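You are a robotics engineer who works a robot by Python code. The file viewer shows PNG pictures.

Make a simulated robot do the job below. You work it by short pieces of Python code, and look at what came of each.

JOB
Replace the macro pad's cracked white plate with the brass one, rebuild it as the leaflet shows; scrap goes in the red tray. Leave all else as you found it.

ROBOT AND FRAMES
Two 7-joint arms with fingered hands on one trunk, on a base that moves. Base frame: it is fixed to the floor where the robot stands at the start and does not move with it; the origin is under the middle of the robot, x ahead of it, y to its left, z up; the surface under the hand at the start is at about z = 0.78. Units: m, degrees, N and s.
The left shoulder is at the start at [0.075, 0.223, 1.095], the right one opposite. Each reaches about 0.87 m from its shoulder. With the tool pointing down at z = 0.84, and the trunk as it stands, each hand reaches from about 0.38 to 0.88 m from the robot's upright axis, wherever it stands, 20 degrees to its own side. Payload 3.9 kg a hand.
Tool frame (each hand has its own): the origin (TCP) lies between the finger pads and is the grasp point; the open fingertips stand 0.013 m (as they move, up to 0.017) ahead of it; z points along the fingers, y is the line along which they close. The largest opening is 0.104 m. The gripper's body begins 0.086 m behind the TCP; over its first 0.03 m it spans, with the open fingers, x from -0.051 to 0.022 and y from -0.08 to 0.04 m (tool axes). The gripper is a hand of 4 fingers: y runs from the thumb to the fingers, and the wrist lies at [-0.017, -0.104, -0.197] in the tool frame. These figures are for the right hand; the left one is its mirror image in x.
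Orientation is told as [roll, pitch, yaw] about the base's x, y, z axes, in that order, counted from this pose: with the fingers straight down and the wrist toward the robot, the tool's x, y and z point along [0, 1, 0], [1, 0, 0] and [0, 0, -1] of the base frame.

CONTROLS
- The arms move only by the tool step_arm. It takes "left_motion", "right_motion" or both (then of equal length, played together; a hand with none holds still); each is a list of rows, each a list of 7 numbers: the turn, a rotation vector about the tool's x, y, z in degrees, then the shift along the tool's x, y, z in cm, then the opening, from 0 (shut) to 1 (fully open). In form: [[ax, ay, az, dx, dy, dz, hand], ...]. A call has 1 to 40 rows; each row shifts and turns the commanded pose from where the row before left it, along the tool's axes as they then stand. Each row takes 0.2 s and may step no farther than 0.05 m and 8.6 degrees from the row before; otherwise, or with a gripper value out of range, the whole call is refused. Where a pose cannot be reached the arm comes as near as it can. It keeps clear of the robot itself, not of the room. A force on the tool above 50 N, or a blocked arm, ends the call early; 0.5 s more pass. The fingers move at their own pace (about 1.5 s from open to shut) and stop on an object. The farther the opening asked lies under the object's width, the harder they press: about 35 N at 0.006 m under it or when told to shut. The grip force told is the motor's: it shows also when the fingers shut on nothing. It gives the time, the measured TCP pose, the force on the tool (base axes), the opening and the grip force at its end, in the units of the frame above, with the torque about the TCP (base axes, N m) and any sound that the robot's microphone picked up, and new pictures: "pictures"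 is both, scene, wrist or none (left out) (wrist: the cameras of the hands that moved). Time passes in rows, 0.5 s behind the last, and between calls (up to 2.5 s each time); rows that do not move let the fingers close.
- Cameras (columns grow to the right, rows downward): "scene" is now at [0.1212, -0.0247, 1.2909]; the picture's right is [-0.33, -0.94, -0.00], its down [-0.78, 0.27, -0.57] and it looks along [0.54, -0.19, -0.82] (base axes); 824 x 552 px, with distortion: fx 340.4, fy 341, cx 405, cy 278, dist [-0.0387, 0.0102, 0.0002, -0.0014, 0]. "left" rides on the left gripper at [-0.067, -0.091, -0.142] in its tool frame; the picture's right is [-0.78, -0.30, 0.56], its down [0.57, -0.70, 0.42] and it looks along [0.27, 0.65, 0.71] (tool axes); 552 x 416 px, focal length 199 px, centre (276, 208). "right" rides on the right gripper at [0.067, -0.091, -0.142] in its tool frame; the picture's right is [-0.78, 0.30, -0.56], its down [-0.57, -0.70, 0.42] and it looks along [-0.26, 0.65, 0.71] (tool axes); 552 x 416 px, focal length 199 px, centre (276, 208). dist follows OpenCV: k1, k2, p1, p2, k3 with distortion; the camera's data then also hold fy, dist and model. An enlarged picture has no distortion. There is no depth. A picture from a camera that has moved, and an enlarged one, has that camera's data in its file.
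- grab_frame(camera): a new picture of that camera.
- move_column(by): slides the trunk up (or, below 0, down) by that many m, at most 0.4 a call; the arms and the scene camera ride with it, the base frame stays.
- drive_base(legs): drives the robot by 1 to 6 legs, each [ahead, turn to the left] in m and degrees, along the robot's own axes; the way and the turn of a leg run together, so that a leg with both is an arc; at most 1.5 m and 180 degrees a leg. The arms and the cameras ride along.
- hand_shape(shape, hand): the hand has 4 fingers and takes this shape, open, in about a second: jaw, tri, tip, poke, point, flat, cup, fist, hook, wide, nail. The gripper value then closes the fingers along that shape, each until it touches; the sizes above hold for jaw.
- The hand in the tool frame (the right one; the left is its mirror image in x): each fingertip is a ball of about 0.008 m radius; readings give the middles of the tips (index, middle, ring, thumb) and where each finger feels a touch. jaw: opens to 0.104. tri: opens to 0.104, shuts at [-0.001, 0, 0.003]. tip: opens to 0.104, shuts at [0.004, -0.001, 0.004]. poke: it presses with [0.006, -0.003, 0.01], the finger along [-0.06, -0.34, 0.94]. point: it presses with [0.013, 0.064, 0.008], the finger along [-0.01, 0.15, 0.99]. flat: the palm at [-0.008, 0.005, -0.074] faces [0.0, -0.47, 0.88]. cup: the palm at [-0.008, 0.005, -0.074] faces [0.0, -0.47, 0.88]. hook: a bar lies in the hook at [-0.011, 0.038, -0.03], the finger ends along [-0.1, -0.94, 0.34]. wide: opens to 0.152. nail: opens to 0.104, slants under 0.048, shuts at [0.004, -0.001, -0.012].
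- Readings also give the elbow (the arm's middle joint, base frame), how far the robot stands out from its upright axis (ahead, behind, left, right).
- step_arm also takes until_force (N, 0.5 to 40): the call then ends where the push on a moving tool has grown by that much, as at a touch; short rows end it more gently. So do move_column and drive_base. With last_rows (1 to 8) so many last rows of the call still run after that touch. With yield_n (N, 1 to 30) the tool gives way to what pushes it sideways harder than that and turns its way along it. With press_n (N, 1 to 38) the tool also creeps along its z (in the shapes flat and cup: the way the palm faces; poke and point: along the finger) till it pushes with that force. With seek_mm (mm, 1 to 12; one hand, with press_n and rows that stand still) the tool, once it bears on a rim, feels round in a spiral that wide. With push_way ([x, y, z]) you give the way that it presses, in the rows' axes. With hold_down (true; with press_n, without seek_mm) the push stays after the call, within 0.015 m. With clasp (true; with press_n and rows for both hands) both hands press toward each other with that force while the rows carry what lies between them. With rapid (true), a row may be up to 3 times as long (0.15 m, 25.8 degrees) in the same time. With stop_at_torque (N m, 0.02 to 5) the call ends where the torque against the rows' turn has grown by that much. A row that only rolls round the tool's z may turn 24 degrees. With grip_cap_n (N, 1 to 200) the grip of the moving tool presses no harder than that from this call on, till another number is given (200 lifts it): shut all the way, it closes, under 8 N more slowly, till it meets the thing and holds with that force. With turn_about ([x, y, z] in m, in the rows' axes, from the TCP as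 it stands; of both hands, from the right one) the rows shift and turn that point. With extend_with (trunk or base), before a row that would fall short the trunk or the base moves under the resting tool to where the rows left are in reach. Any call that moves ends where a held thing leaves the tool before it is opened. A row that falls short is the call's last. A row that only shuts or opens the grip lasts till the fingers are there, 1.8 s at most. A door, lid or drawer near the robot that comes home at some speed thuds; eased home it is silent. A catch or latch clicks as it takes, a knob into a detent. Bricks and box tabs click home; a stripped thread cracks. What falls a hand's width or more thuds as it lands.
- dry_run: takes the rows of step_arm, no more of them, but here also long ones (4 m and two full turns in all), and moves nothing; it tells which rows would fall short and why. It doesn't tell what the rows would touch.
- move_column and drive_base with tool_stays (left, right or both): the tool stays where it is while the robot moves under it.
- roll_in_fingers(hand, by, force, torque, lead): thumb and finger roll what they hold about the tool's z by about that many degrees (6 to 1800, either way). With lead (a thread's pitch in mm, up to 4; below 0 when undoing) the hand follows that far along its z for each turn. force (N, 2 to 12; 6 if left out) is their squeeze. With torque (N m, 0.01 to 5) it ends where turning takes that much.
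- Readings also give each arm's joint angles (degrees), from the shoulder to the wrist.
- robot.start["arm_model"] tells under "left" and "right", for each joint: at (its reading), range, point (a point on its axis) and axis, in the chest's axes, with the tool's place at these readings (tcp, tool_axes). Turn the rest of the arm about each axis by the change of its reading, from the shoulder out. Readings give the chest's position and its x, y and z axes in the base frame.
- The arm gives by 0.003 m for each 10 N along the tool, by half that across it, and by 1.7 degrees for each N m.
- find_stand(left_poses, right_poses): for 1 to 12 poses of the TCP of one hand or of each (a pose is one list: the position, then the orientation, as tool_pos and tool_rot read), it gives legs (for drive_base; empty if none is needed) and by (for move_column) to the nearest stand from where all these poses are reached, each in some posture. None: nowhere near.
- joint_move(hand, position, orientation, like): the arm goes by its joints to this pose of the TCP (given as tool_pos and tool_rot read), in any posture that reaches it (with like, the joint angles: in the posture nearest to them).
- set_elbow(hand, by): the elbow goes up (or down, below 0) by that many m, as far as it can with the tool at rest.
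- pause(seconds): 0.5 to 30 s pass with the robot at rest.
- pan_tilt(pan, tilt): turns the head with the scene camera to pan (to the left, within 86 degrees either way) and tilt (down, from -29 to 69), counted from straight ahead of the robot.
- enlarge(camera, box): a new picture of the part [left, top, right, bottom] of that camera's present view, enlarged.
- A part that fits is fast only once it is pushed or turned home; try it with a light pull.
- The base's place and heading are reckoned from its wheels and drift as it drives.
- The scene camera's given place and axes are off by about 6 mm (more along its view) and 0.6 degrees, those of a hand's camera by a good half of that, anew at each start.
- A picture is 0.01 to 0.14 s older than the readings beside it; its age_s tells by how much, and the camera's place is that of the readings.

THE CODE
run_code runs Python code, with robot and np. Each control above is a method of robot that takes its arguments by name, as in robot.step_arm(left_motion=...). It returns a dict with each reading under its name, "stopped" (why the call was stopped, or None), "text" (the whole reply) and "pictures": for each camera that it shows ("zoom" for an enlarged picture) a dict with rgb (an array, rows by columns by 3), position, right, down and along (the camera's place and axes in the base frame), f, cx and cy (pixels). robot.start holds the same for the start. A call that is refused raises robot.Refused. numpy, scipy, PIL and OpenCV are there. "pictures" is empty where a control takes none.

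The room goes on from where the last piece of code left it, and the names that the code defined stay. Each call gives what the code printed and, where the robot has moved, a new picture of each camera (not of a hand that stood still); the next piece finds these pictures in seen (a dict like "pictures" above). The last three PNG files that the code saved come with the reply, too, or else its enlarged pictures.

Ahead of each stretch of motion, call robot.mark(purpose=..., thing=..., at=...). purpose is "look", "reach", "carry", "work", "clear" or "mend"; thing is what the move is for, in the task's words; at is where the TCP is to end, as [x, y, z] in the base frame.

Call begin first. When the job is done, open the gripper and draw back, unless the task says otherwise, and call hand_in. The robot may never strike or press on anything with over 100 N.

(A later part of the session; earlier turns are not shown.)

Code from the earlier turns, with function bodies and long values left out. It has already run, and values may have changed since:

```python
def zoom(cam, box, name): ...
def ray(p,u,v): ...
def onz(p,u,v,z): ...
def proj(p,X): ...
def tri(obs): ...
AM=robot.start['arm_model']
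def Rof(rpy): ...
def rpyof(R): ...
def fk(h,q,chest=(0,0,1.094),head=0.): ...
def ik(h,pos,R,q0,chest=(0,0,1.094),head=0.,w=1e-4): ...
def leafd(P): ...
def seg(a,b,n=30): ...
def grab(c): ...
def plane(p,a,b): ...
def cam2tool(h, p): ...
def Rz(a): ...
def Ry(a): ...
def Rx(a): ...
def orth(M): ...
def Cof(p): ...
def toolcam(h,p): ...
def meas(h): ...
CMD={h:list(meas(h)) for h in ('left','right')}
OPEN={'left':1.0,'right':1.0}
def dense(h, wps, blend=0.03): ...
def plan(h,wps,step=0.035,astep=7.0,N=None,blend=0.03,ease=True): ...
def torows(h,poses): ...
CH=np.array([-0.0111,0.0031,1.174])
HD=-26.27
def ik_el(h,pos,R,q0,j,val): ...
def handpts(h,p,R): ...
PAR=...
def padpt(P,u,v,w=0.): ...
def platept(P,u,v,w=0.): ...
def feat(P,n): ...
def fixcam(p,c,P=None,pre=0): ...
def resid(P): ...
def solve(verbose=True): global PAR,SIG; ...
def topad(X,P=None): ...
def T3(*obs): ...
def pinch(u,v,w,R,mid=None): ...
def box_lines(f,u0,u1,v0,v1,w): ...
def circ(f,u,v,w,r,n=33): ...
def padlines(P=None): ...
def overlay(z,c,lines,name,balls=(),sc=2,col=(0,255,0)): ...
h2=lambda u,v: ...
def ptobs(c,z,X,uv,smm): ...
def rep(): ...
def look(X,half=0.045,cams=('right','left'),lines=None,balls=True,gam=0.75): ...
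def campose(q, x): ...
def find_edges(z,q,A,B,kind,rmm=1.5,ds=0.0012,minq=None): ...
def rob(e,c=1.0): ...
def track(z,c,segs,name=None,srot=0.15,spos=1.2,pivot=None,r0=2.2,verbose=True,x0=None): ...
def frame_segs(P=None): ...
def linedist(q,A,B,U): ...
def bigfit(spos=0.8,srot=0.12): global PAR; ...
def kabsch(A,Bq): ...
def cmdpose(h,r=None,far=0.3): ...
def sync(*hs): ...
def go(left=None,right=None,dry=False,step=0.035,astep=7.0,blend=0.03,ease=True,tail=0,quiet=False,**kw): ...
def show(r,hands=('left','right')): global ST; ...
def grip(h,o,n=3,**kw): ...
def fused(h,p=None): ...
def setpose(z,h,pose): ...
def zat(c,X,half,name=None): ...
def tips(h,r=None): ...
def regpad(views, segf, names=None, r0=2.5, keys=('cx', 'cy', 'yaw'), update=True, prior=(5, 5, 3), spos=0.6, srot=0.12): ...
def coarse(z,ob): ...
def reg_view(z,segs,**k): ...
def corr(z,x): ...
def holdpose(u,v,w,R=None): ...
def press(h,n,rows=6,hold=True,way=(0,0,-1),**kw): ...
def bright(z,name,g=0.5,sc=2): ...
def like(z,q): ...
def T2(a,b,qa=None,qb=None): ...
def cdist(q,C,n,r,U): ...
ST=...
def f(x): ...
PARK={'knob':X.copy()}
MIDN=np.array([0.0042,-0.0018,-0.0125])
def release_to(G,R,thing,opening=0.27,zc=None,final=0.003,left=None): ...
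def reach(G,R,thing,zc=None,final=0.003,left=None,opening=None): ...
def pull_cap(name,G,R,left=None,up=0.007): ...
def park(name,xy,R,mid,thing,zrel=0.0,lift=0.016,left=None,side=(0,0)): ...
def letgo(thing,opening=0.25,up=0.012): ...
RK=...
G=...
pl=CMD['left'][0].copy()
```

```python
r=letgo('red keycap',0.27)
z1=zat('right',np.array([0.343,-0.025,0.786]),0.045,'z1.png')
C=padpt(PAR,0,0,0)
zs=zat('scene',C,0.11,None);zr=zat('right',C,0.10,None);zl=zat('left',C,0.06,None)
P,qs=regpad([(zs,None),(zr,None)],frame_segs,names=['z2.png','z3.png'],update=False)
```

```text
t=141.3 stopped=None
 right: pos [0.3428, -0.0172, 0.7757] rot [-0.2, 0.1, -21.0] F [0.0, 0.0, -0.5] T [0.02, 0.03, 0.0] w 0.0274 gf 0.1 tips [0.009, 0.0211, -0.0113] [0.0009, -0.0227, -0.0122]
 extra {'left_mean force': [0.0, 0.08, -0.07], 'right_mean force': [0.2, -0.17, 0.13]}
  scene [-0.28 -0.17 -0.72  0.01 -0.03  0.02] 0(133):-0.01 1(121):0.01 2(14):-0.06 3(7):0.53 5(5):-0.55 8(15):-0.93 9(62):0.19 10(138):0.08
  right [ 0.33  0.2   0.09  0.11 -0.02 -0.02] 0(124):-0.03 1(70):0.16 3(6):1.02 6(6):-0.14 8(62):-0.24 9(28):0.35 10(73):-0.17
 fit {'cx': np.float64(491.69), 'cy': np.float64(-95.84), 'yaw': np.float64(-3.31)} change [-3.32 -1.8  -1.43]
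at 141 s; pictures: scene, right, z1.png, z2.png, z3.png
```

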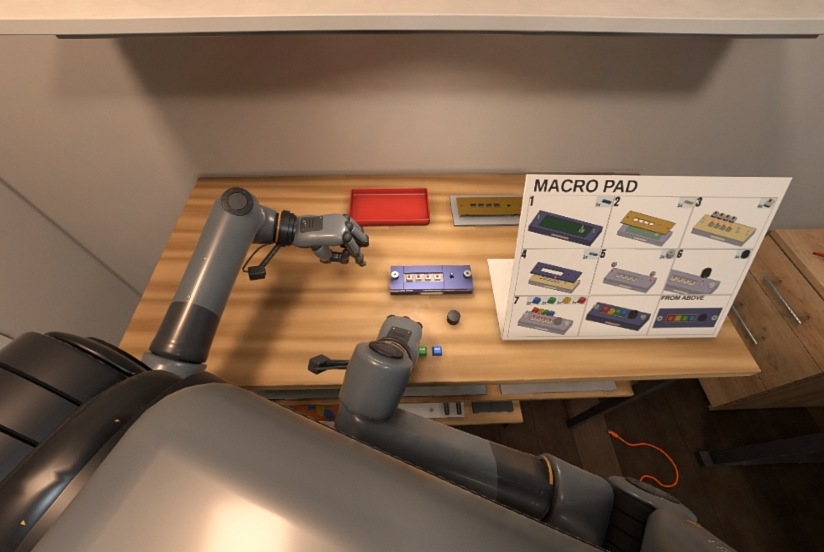

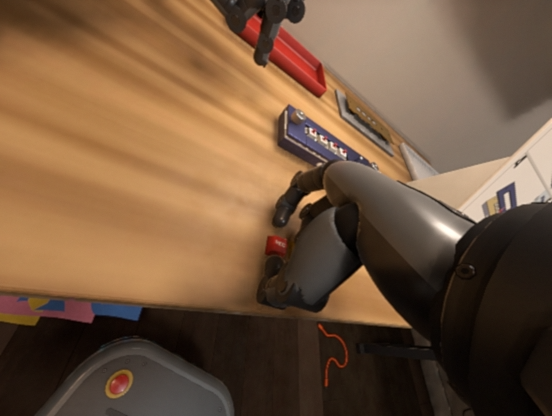

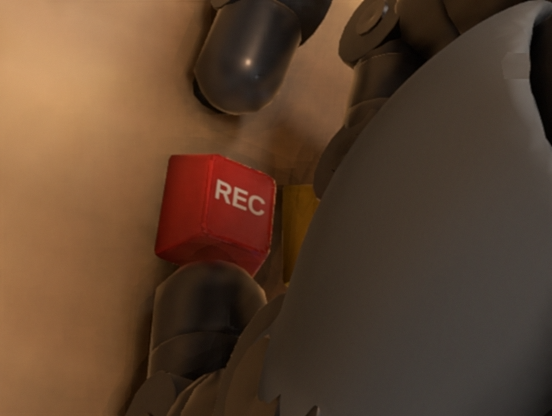

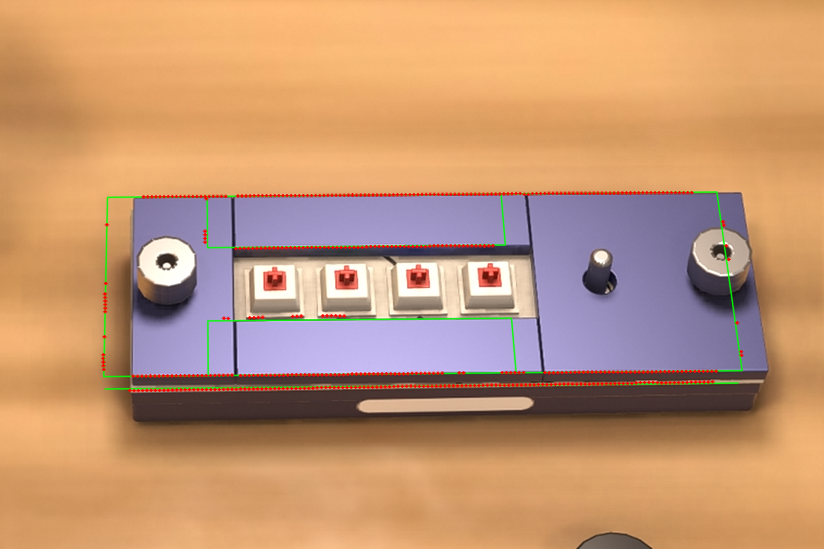

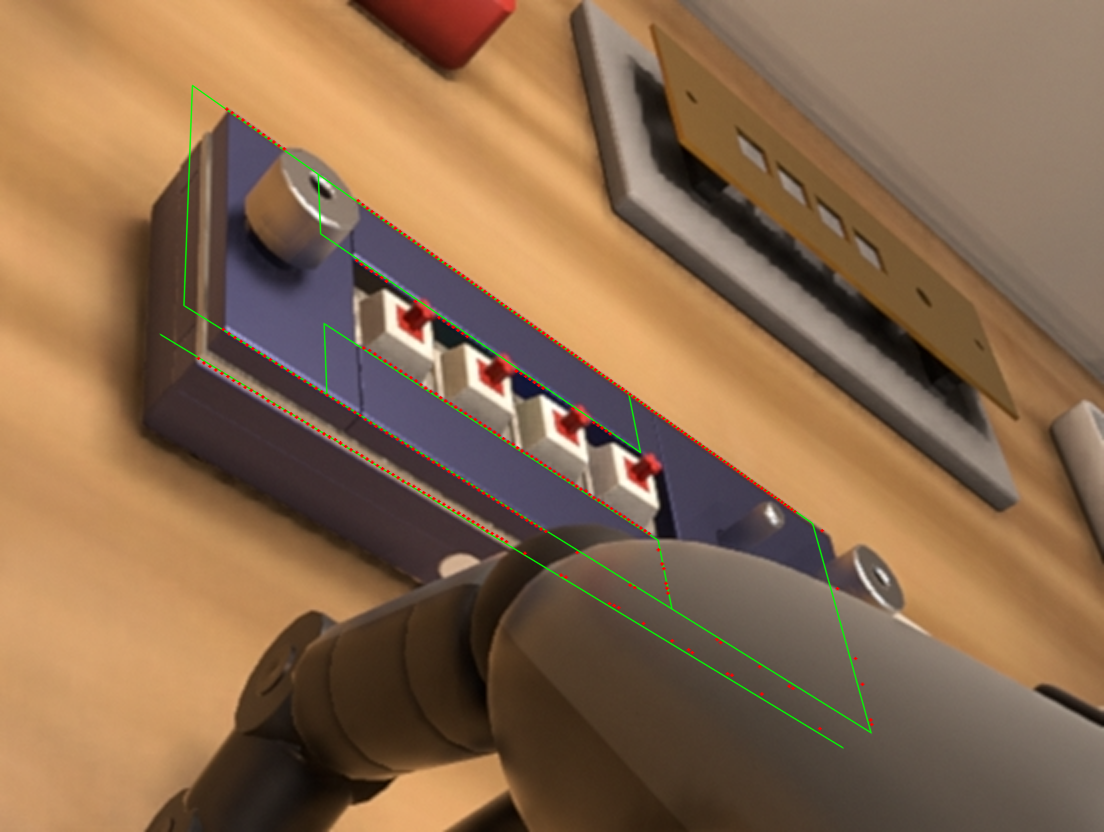

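```python
PAR.update(cx=0.4915,cy=-0.1025,yaw=-3.3)
P,qs=regpad([(zs,None),(zr,[0,1,2,4,5,8,9,10])],frame_segs,names=['z2.png','z3.png'],update=True)
zoom('scene',[510,170,800,345],'z1.png')
```

```text
scene [-0.17 -0.44  0.04 -0.07 -0.01  0.01] 0(136):-0.02 1(131):0.04 2(33):0.11 3(42):-0.01 4(14):-0.01 5(14):-0.03 6(14):0.03 7(14):-0.02 8(13):-0.98 9(66):0.15 10(133):0.10
  right [ 0.17  0.45  0.53  0.04  0.03 -0.01] 0(125):-0.07 1(66):0.15 2(45):0.16 4(12):-0.13 5(6):-0.00 8(60):-0.24 9(27):0.34 10(66):-0.16
 fit {'cx': np.float64(491.91), 'cy': np.float64(-103.22), 'yaw': np.float64(-3.19)} change [ 0.41 -0.72  0.11]
at 141 s; pictures: z2.png, z3.png, z1.png
```

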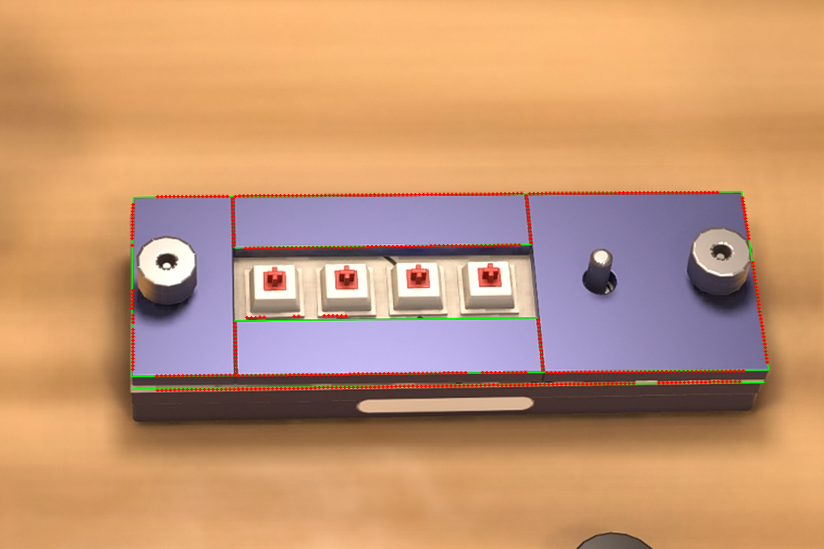

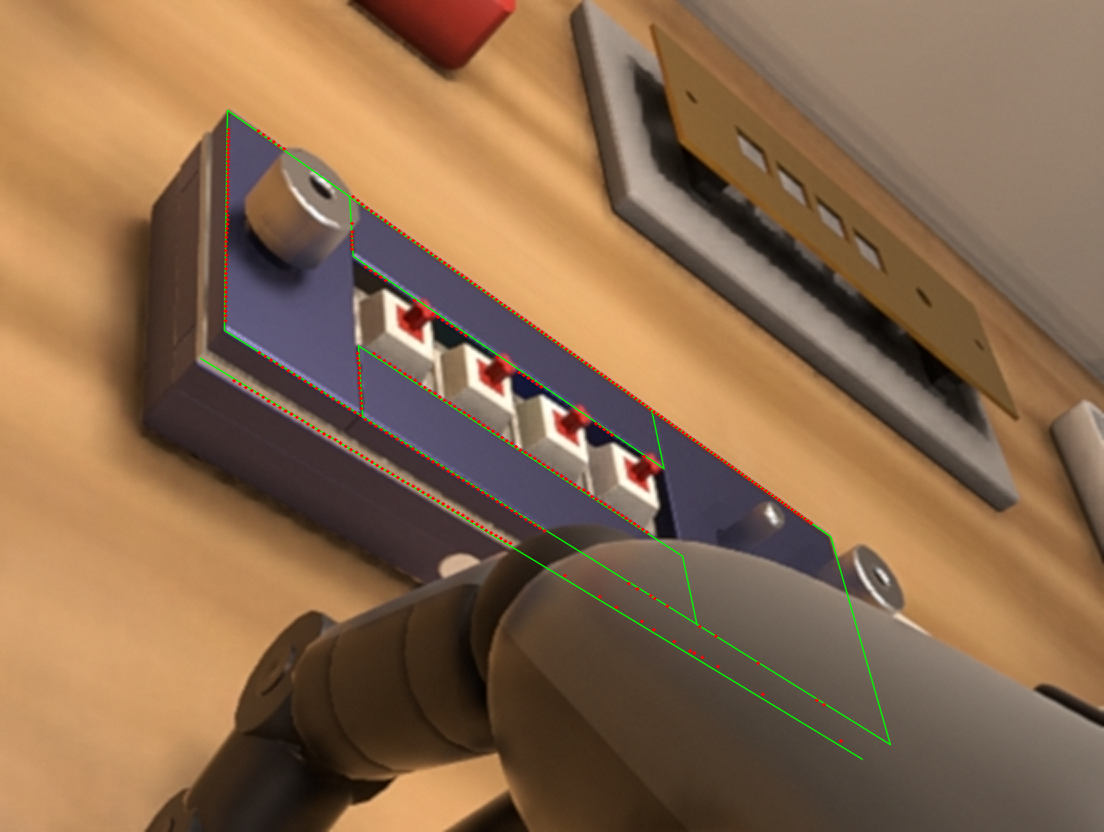

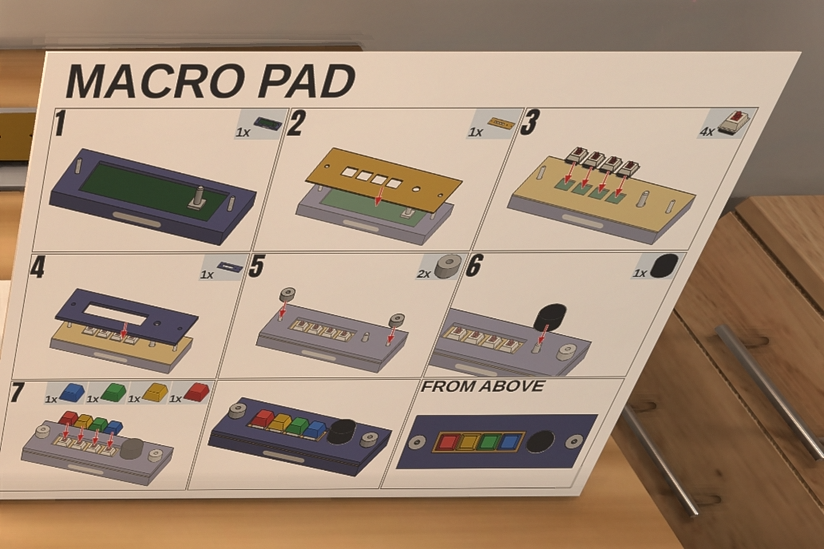

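```python
print(CH,HD,ST['chest position'],ST['right_joint angles'],ST['right_elbow'])
def clear(h,p,R,q0=None):
    q0=np.array(ST[h+'_joint angles']) if q0 is None else q0
    q,e=ik(h,p,R,q0,np.array(ST['chest position']),HD)
    _,_,pts=fk(h,q,np.array(ST['chest position']),HD)
    fa=np.array([pts[3]+(pts[5]-pts[3])*t for t in np.linspace(0,1,12)])
    return dict(e=round(e,4),hand=round(leafd(handpts(h,p,R)),3),fore=round(leafd(fa),3),wrist=round(leafd(pts[5:]),3),elbow=pts[3].round(3),q=q.round(0))
for yaw in (-40,-25,-10,0,15,30):
    R=Rof([0,0,yaw]);p=pinch(PAR['un'],0,0.0085,R)
    print(yaw,p.round(3),clear('right',p,R))
```

```text
[-0.0111  0.0031  1.174 ] -26.27 [-0.0115, 0.0028, 1.1739] [23.5, 7.9, -84.0, 106.9, -13.7, -97.3, 84.0] [0.0658, -0.2842, 0.9074]
-40 [ 0.486 -0.18   0.816] {'e': np.float64(0.0), 'hand': np.float64(0.044), 'fore': np.float64(0.128), 'wrist': np.float64(0.089), 'elbow': array([ 0.115, -0.319,  0.945]), 'q': array([ 35.,  11., -60.,  95.,  -1., -95.,  81.])}
-25 [ 0.487 -0.18   0.816] {'e': np.float64(0.0), 'hand': np.float64(0.043), 'fore': np.float64(0.115), 'wrist': np.float64(0.074), 'elbow': array([ 0.105, -0.349,  0.952]), 'q': array([ 35.,  17., -61., 100.,   4., -86.,  71.])}
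-10 [ 0.488 -0.18   0.816] {'e': np.float64(0.0), 'hand': np.float64(0.02), 'fore': np.float64(0.1), 'wrist': np.float64(0.058), 'elbow': array([ 0.099, -0.376,  0.964]), 'q': array([ 37.,  23., -62., 103.,  12., -76.,  59.])}
0 [ 0.489 -0.18   0.816] {'e': np.float64(0.0001), 'hand': np.float64(0.009), 'fore': np.float64(0.09), 'wrist': np.float64(0.048), 'elbow': array([ 0.097, -0.392,  0.974]), 'q': array([ 38.,  26., -62., 104.,  18., -70.,  51.])}
15 [ 0.49  -0.18   0.816] {'e': np.float64(0.0001), 'hand': np.float64(0.007), 'fore': np.float64(0.076), 'wrist': np.float64(0.031), 'elbow': array([ 0.098, -0.41 ,  0.99 ]), 'q': array([ 40.,  30., -62., 105.,  29., -62.,  35.])}
30 [ 0.49  -0.179  0.816] {'e': np.float64(0.0001), 'hand': np.float64(0.012), 'fore': np.float64(0.061), 'wrist': np.float64(0.016), 'elbow': array([ 0.099, -0.411,  0.993]), 'q': array([ 41.,  30., -58., 103.,  42., -59.,  14.])}
at 141 s; pictures: none, as the robot has not moved
```

```python
RN=Rof([0,0,-22])
G=pinch(-PAR['un'],0,0.0098,RN,MIDN)+[-0.0005,0,0];print(G)
p0=CMD['right'][0].copy()
robot.mark(purpose='reach',thing='left thumb nut',at=G.tolist())
wr=[(p0+[0,0,0.03],None),(np.array([G[0]-0.03,G[1],0.828]),RN),(np.array([G[0],G[1],0.826]),RN),(G+[0,0,0.003],RN)]
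d=go(right=wr,dry=True,step=0.028,blend=0.016)
r=go(right=wr,step=0.028,blend=0.016)
def circ(u,v,w,rad,n=24):
    a=np.linspace(0,2*np.pi,n+1);return np.array([padpt(PAR,u+rad*np.cos(t),v+rad*np.sin(t),w) for t in a])
zs=look(padpt(PAR,-PAR['un'],0,0.008),0.04,lines=[circ(-PAR['un'],0,PAR['hn'],0.0075)])
```

```text
[ 0.4956 -0.0347  0.8012]
9 every row is in reach
t=143.5 stopped=None
 right: pos [0.4963, -0.0328, 0.8034] rot [-0.2, -0.1, -22.0] F [0.4, -0.5, -0.1] T [0.01, -0.01, -0.01] w 0.0275 gf 0.0 tips [0.009, 0.0211, -0.0113] [0.0009, -0.0227, -0.0122]
  right cmd-aim [ 0.5 -0.1  0.1] cam-cmd [-1.4  1.2  1.1] read-cmd [ 0.2  2.  -0.9] rot cam-cmd [-0.22  0.02  0.08]
at 144 s; pictures: scene, right, z1.png, z2.png
```

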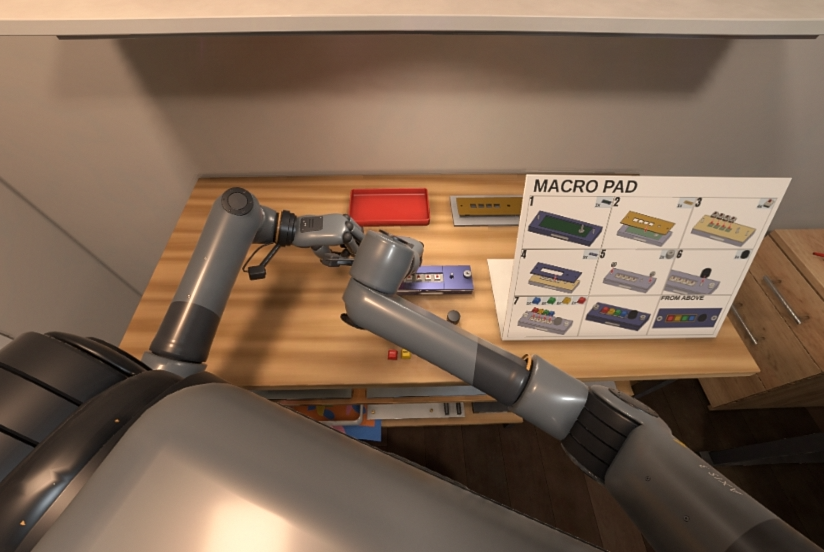

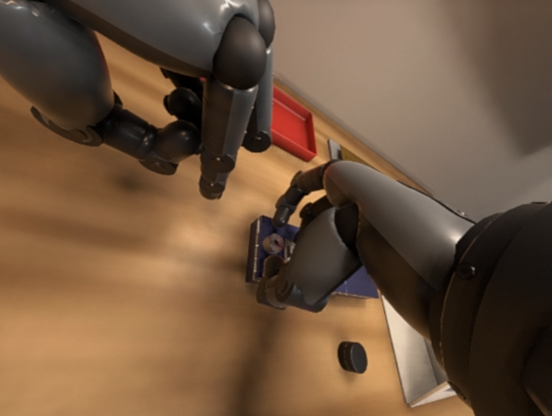

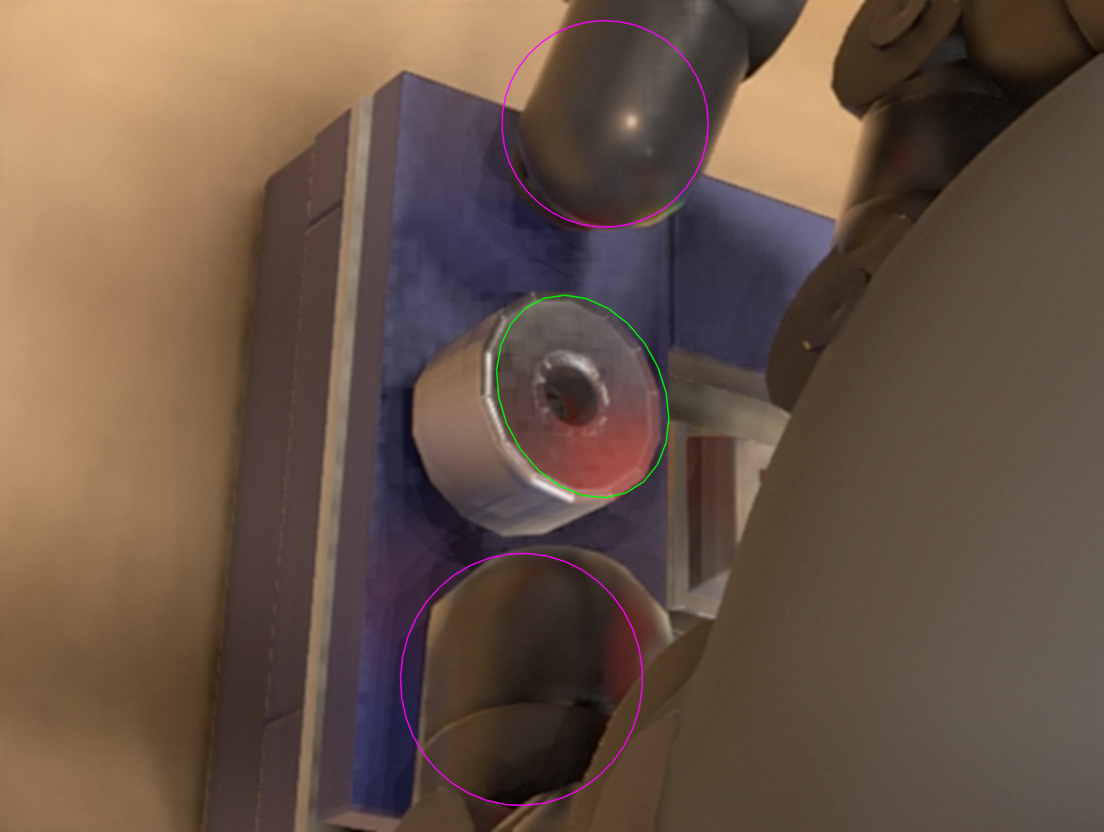

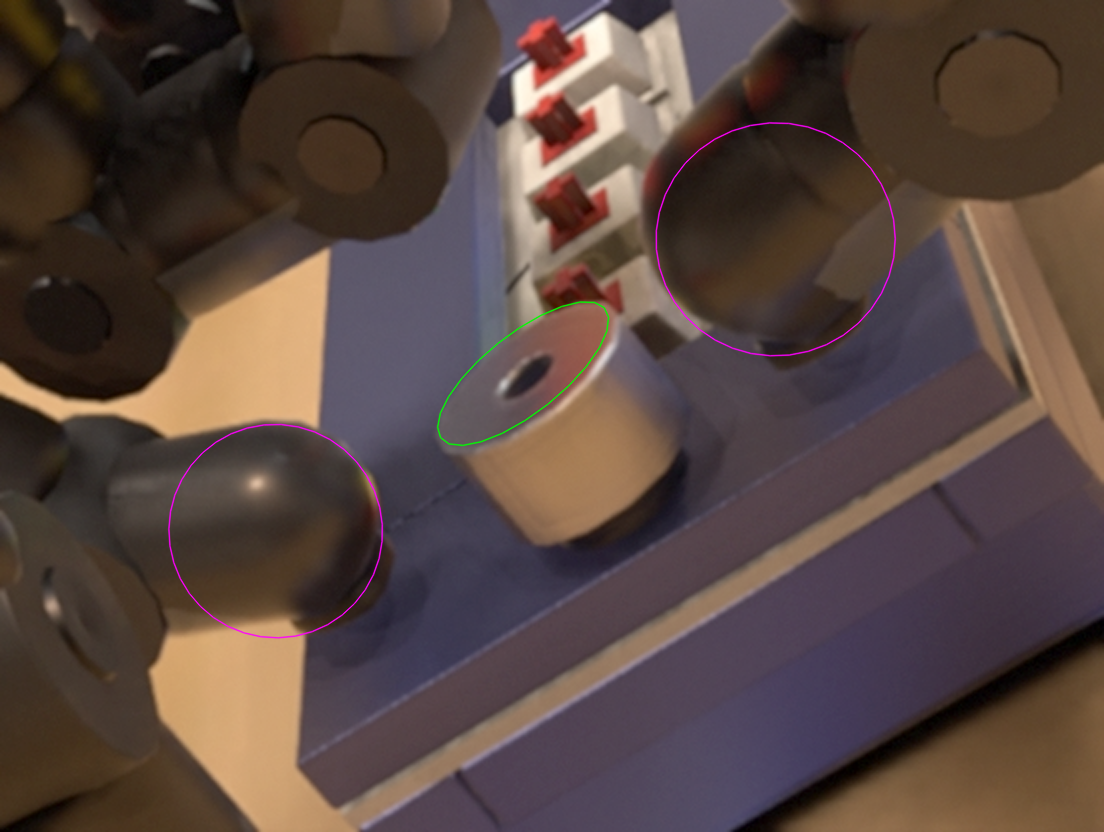

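```python
G=CMD['right'][0]+[0,0,-0.003]
robot.mark(purpose='work',thing='left thumb nut',at=G.tolist())
r=go(right=[(G,RN)],step=0.003,grip_cap_n=12)
r=robot.roll_in_fingers(hand='right',by=-180,force=6,lead=-0.8);show(r,('right',));print(r['text'])
zs=look(padpt(PAR,-PAR['un'],0,0.008),0.04,lines=[circ(-PAR['un'],0,PAR['hn'],0.0075)],balls=False)
```

```text
t=144.4 stopped=None
 right: pos [0.4956, -0.0343, 0.8006] rot [-0.2, -0.1, -22.0] F [-0.3, -0.4, 0.0] T [-0.01, -0.02, 0.01] w 0.0275 gf 0.0 tips [0.009, 0.0211, -0.0113] [0.0009, -0.0227, -0.0122]
  right cmd-aim [-0.1 -0.   0.1] cam-cmd [-1.3  0.4  0.1] read-cmd [-0.4  0.5 -0.7] rot cam-cmd [-0.25 -0.07  0.09]
t=178.2 stopped=the grip shut on nothing
 right: pos [0.4962, -0.0319, 0.8084] rot [0.6, 0.5, 19.0] F [-0.2, -0.5, 0.1] T [-0.01, 0.0, 0.01] w 0.0 gf 13.3 tips [0.0069, 0.0023, -0.0128] [-0.001, -0.006, -0.014]
 extra {'left_mean force': [-0.15, -0.13, 0.12], 'right_mean force': [0.1, -0.09, -0.13], 'fingers rolled': -93.0, 'strokes': 3}
clock: 178.2
left_tool_pos: [0.5228, 0.0382, 0.8342]
left_tool_rot: [0.1, -32.0, -87.8]
left_wrist_force: [0.6, 0.6, 0.1]
left_mean force: [-0.15, -0.13, 0.12]
left_torque: [0.02, 0.0, 0.0]
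left_gripper_width: 0.0002
left_grasp_force: 0.0
left_shape: poke
left_fingertips: [[-0.0065, -0.0003, 0.0027], [0.0112, -0.0031, -0.046], [0.0297, -0.0075, -0.0535], [-0.0062, -0.0034, -0.0395]]
left_joint angles: [-9.7, 26.3, 16.9, 112.0, 92.5, -77.9, -65.3]
left_elbow: [0.1882, 0.3025, 0.9186]
right_tool_pos: [0.4962, -0.0319, 0.8084]
right_tool_rot: [0.6, 0.5, 19.0]
right_wrist_force: [-0.2, -0.5, 0.1]
right_mean force: [0.1, -0.09, -0.13]
right_torque: [-0.01, 0.0, 0.01]
right_gripper_width: 0.0
right_grasp_force: 13.3
right_shape: nail
right_fingertips: [[0.0069, 0.0023, -0.0128], [-0.0107, -0.0021, -0.0567], [-0.0306, -0.0043, -0.0639], [-0.001, -0.006, -0.014]]
right_joint angles: [45.3, 10.7, -70.1, 93.6, 22.3, -65.3, 42.4]
right_elbow: [0.1535, -0.3265, 0.979]
trunk travel left (down, up): [-0.627, 0.313]
robot x, y, heading: [-0.0164, 0.0025, -26.3]
stands out: [0.53, 0.235, 0.5, 0.298]
chest position: [-0.0118, 0.002, 1.1752]
chest axes: [[0.8968, -0.4425, -0.0001], [0.4425, 0.8968, -0.0002], [0.0002, 0.0001, 1.0]]
head pan, tilt: [21.9, 56.0]
fingers rolled: -93.0
strokes: 3
stopped: the grip shut on nothing
at 178 s; pictures: scene, right, z1.png, z2.png
```

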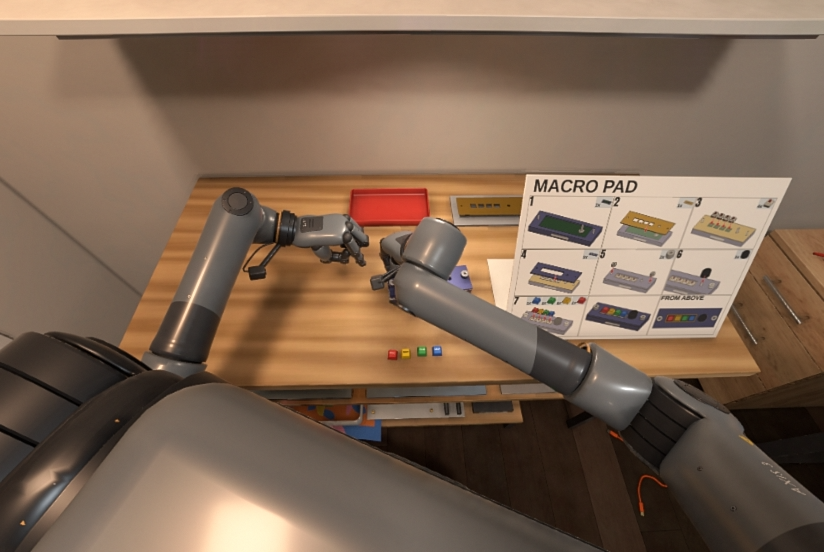

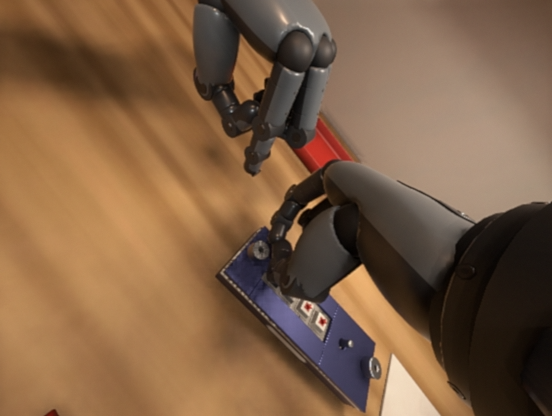

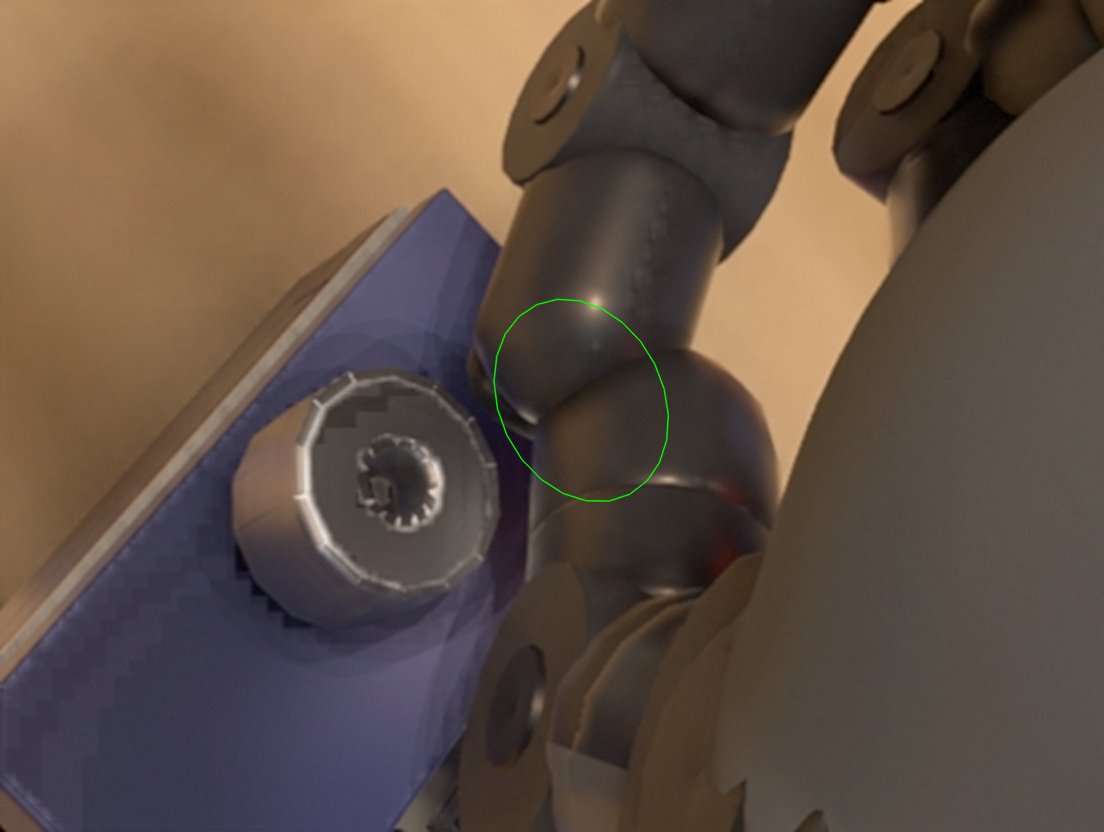

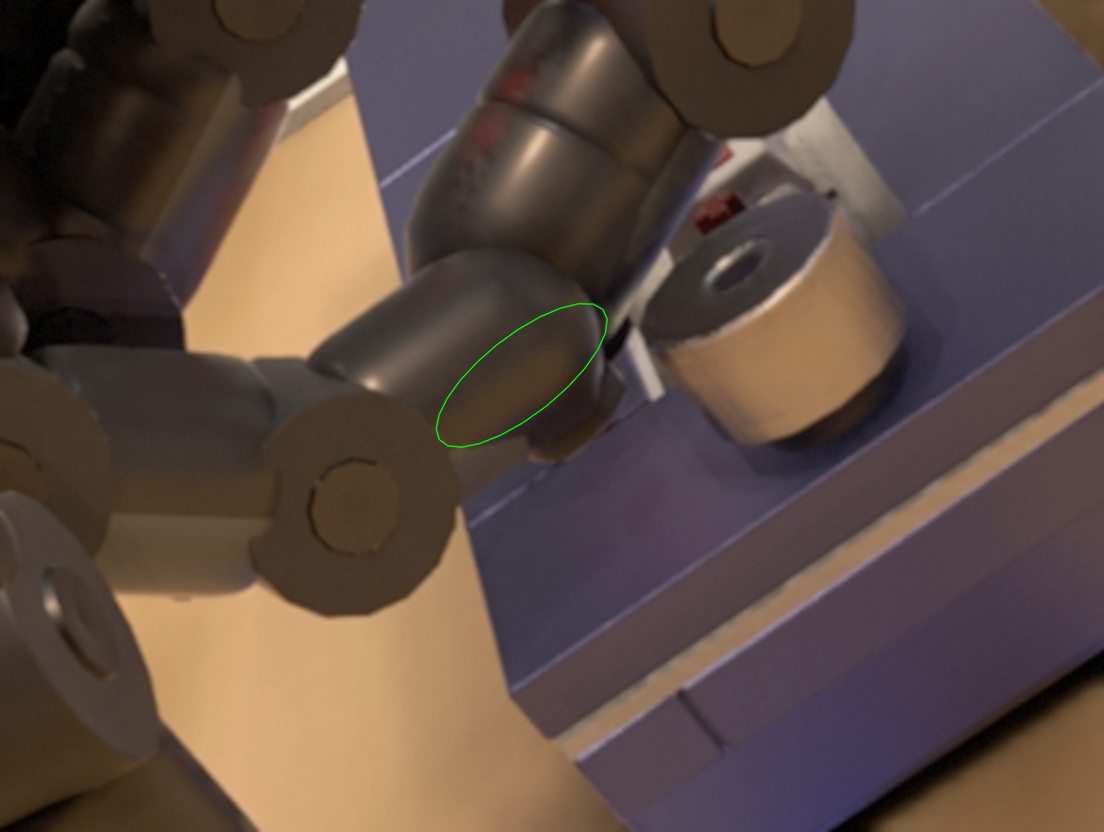

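```python
OPEN['right']=0.0;sync('right','left');print(CMD['right'][0],rpyof(CMD['right'][1]))
zr=zat('right',padpt(PAR,-0.03,-0.01,0),0.09,'z1.png');zl=zat('left',padpt(PAR,-0.07,-0.01,0),0.06,'z2.png');zs=zat('scene',padpt(PAR,0,0,0),0.12,'z3.png')
print(AM['right']['range'],AM['left']['range'])
```

```text
[ 0.4965 -0.0316  0.8087] [ 0.5192  0.3901 18.7739]
[[-66.0, 170.0], [-23.0, 147.0], [-147.0, 147.0], [2.0, 144.0], [-164.0, 164.0], [-115.0, 115.0], [-172.0, 172.0]] [[-66.0, 170.0], [-23.0, 147.0], [-147.0, 147.0], [2.0, 144.0], [-164.0, 164.0], [-115.0, 115.0], [-172.0, 172.0]]
at 178 s; pictures: scene, z1.png, z2.png, z3.png
```

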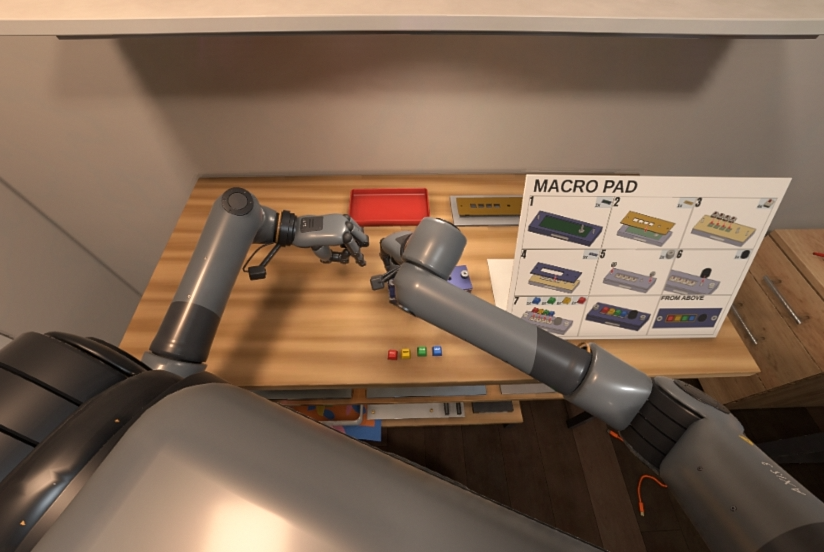

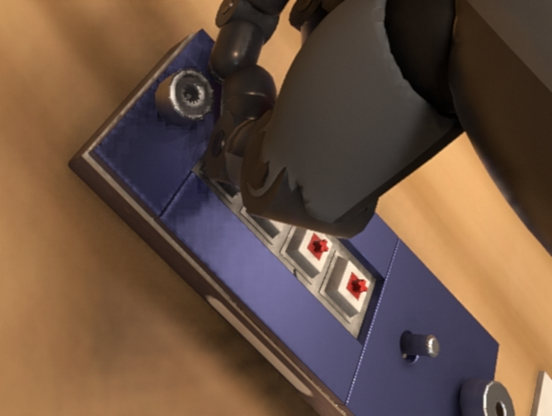

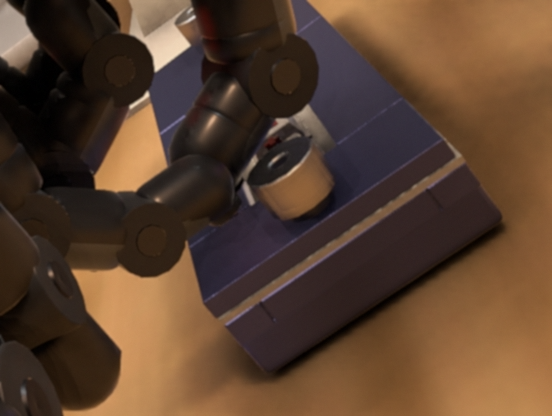

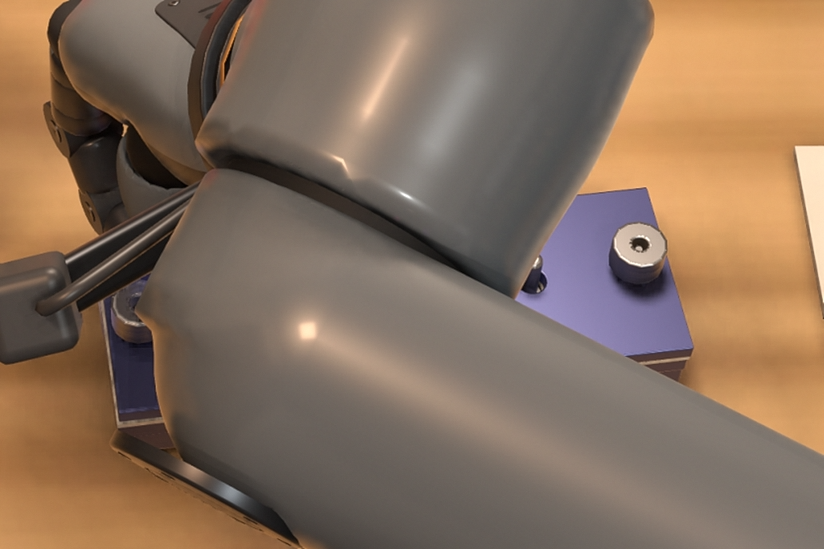

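```python
coarse(zr,dict(FL=(91,151),FLs=(162,217),FRs=(347,403),BR=(497,345),BL=(204,30)))
P,qs=regpad([(zr,[1,2,3,4,6,7,8,10]),(zl,[1,2,4]),(zs,[3])],frame_segs,names=['z1.png','z2.png'],update=True)
def sweep(h,u,yaws,q0=None):
    q=np.array(ST[h+'_joint angles']) if q0 is None else q0
    for yaw in yaws:
        R=Rof([0,0,yaw]);p=padpt(PAR,u,0,0.009)-R@np.array([0,0,0.003])
        c=clear(h,p,R,q);q=c['q'];print(h,round(u,3),yaw,{k:(float(v) if np.ndim(v)==0 else v.tolist()) for k,v in c.items()})
sweep('right',-PAR['un'],[20,40,60,80,100]);sweep('right',-PAR['un'],[0,-30,-60,-80,-100,-120])
sweep('right',PAR['un'],[0,-30,-60,-80,-100,-120,-140])
```

```text
[485.209  -97.9513   3.6834]
  right [-0.32 -0.21 -1.31 -0.13 -0.03 -0.06] 1(41):0.94 2(38):-0.86 3(11):-0.36 4(14):0.09 6(14):0.09 7(13):0.59 8(43):-0.28 10(71):-0.35
  left [ 0.35  0.02 -0.29  0.03 -0.01  0.03] 1(92):0.02 2(27):-0.09 4(14):0.09
  scene [-0.01  0.18 -0.06  0.    0.01  0.03] 3(42):0.01
 fit {'cx': np.float64(484.02), 'cy': np.float64(-97.11), 'yaw': np.float64(4.24)} change [-1.18  0.85  0.56]
right -0.073 20 {'e': 0.0, 'hand': 0.13, 'fore': 0.159, 'wrist': 0.17, 'elbow': [0.148, -0.329, 0.976], 'q': [44.0, 12.0, -71.0, 98.0, 20.0, -67.0, 43.0]}
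right -0.073 40 {'e': 0.0, 'hand': 0.116, 'fore': 0.13, 'wrist': 0.142, 'elbow': [0.158, -0.349, 0.996], 'q': [49.0, 15.0, -70.0, 97.0, 38.0, -59.0, 21.0]}
right -0.073 60 {'e': 0.0, 'hand': 0.119, 'fore': 0.102, 'wrist': 0.114, 'elbow': [0.173, -0.351, 1.014], 'q': [53.0, 15.0, -68.0, 93.0, 58.0, -57.0, -7.0]}
right -0.073 80 {'e': 0.0, 'hand': 0.131, 'fore': 0.081, 'wrist': 0.103, 'elbow': [0.19, -0.335, 1.025], 'q': [56.0, 12.0, -64.0, 85.0, 75.0, -63.0, -35.0]}
right -0.073 100 {'e': 0.0, 'hand': 0.107, 'fore': 0.075, 'wrist': 0.113, 'elbow': [0.211, -0.305, 1.04], 'q': [60.0, 5.0, -61.0, 72.0, 87.0, -74.0, -60.0]}
right -0.073 0 {'e': 0.0, 'hand': 0.155, 'fore': 0.183, 'wrist': 0.194, 'elbow': [0.145, -0.298, 0.961], 'q': [41.0, 6.0, -72.0, 95.0, 8.0, -78.0, 62.0]}
right -0.073 -30 {'e': 0.0, 'hand': 0.15, 'fore': 0.209, 'wrist': 0.231, 'elbow': [0.151, -0.242, 0.957], 'q': [40.0, -5.0, -71.0, 84.0, -2.0, -95.0, 85.0]}
right -0.073 -60 {'e': 0.0, 'hand': 0.147, 'fore': 0.231, 'wrist': 0.261, 'elbow': [0.161, -0.179, 0.973], 'q': [41.0, -18.0, -67.0, 67.0, -5.0, -108.0, 107.0]}
right -0.073 -80 {'e': 0.0001, 'hand': 0.158, 'fore': 0.232, 'wrist': 0.274, 'elbow': [0.188, -0.161, 1.008], 'q': [51.0, -23.0, -67.0, 56.0, 10.0, -115.0, 128.0]}
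right -0.073 -100 {'e': 0.0004, 'hand': 0.169, 'fore': 0.228, 'wrist': 0.281, 'elbow': [0.227, -0.155, 1.076], 'q': [73.0, -23.0, -80.0, 46.0, 53.0, -113.0, 156.0]}
right -0.073 -120 {'e': 0.0727, 'hand': 0.161, 'fore': 0.225, 'wrist': 0.27, 'elbow': [0.24, -0.147, 1.116], 'q': [85.0, -23.0, -89.0, 40.0, 83.0, -106.0, 172.0]}
right 0.073 0 {'e': 0.0, 'hand': 0.011, 'fore': 0.094, 'wrist': 0.055, 'elbow': [0.099, -0.383, 0.971], 'q': [38.0, 24.0, -62.0, 104.0, 17.0, -71.0, 50.0]}
right 0.073 -30 {'e': 0.0, 'hand': 0.056, 'fore': 0.126, 'wrist': 0.088, 'elbow': [0.115, -0.336, 0.953], 'q': [36.0, 14.0, -62.0, 97.0, 2.0, -89.0, 76.0]}
right 0.073 -60 {'e': 0.0, 'hand': 0.026, 'fore': 0.141, 'wrist': 0.115, 'elbow': [0.139, -0.279, 0.952], 'q': [37.0, 2.0, -59.0, 84.0, -4.0, -105.0, 97.0]}
right 0.073 -80 {'e': 0.0, 'hand': 0.015, 'fore': 0.143, 'wrist': 0.129, 'elbow': [0.156, -0.24, 0.962], 'q': [40.0, -7.0, -55.0, 73.0, -5.0, -114.0, 111.0]}
right 0.073 -100 {'e': 0.0146, 'hand': 0.03, 'fore': 0.153, 'wrist': 0.136, 'elbow': [0.16, -0.167, 0.976], 'q': [38.0, -23.0, -36.0, 56.0, -25.0, -115.0, 117.0]}
right 0.073 -120 {'e': 0.2005, 'hand': 0.05, 'fore': 0.142, 'wrist': 0.128, 'elbow': [0.161, -0.168, 0.976], 'q': [38.0, -23.0, -34.0, 57.0, -21.0, -115.0, 134.0]}
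right 0.073 -140 {'e': 0.0478, 'hand': 0.05, 'fore': 0.126, 'wrist': 0.145, 'elbow': [0.235, -0.157, 1.094], 'q': [75.0, -23.0, -57.0, 17.0, 48.0, -115.0, 166.0]}
at 178 s; pictures: z1.png, z2.png
```

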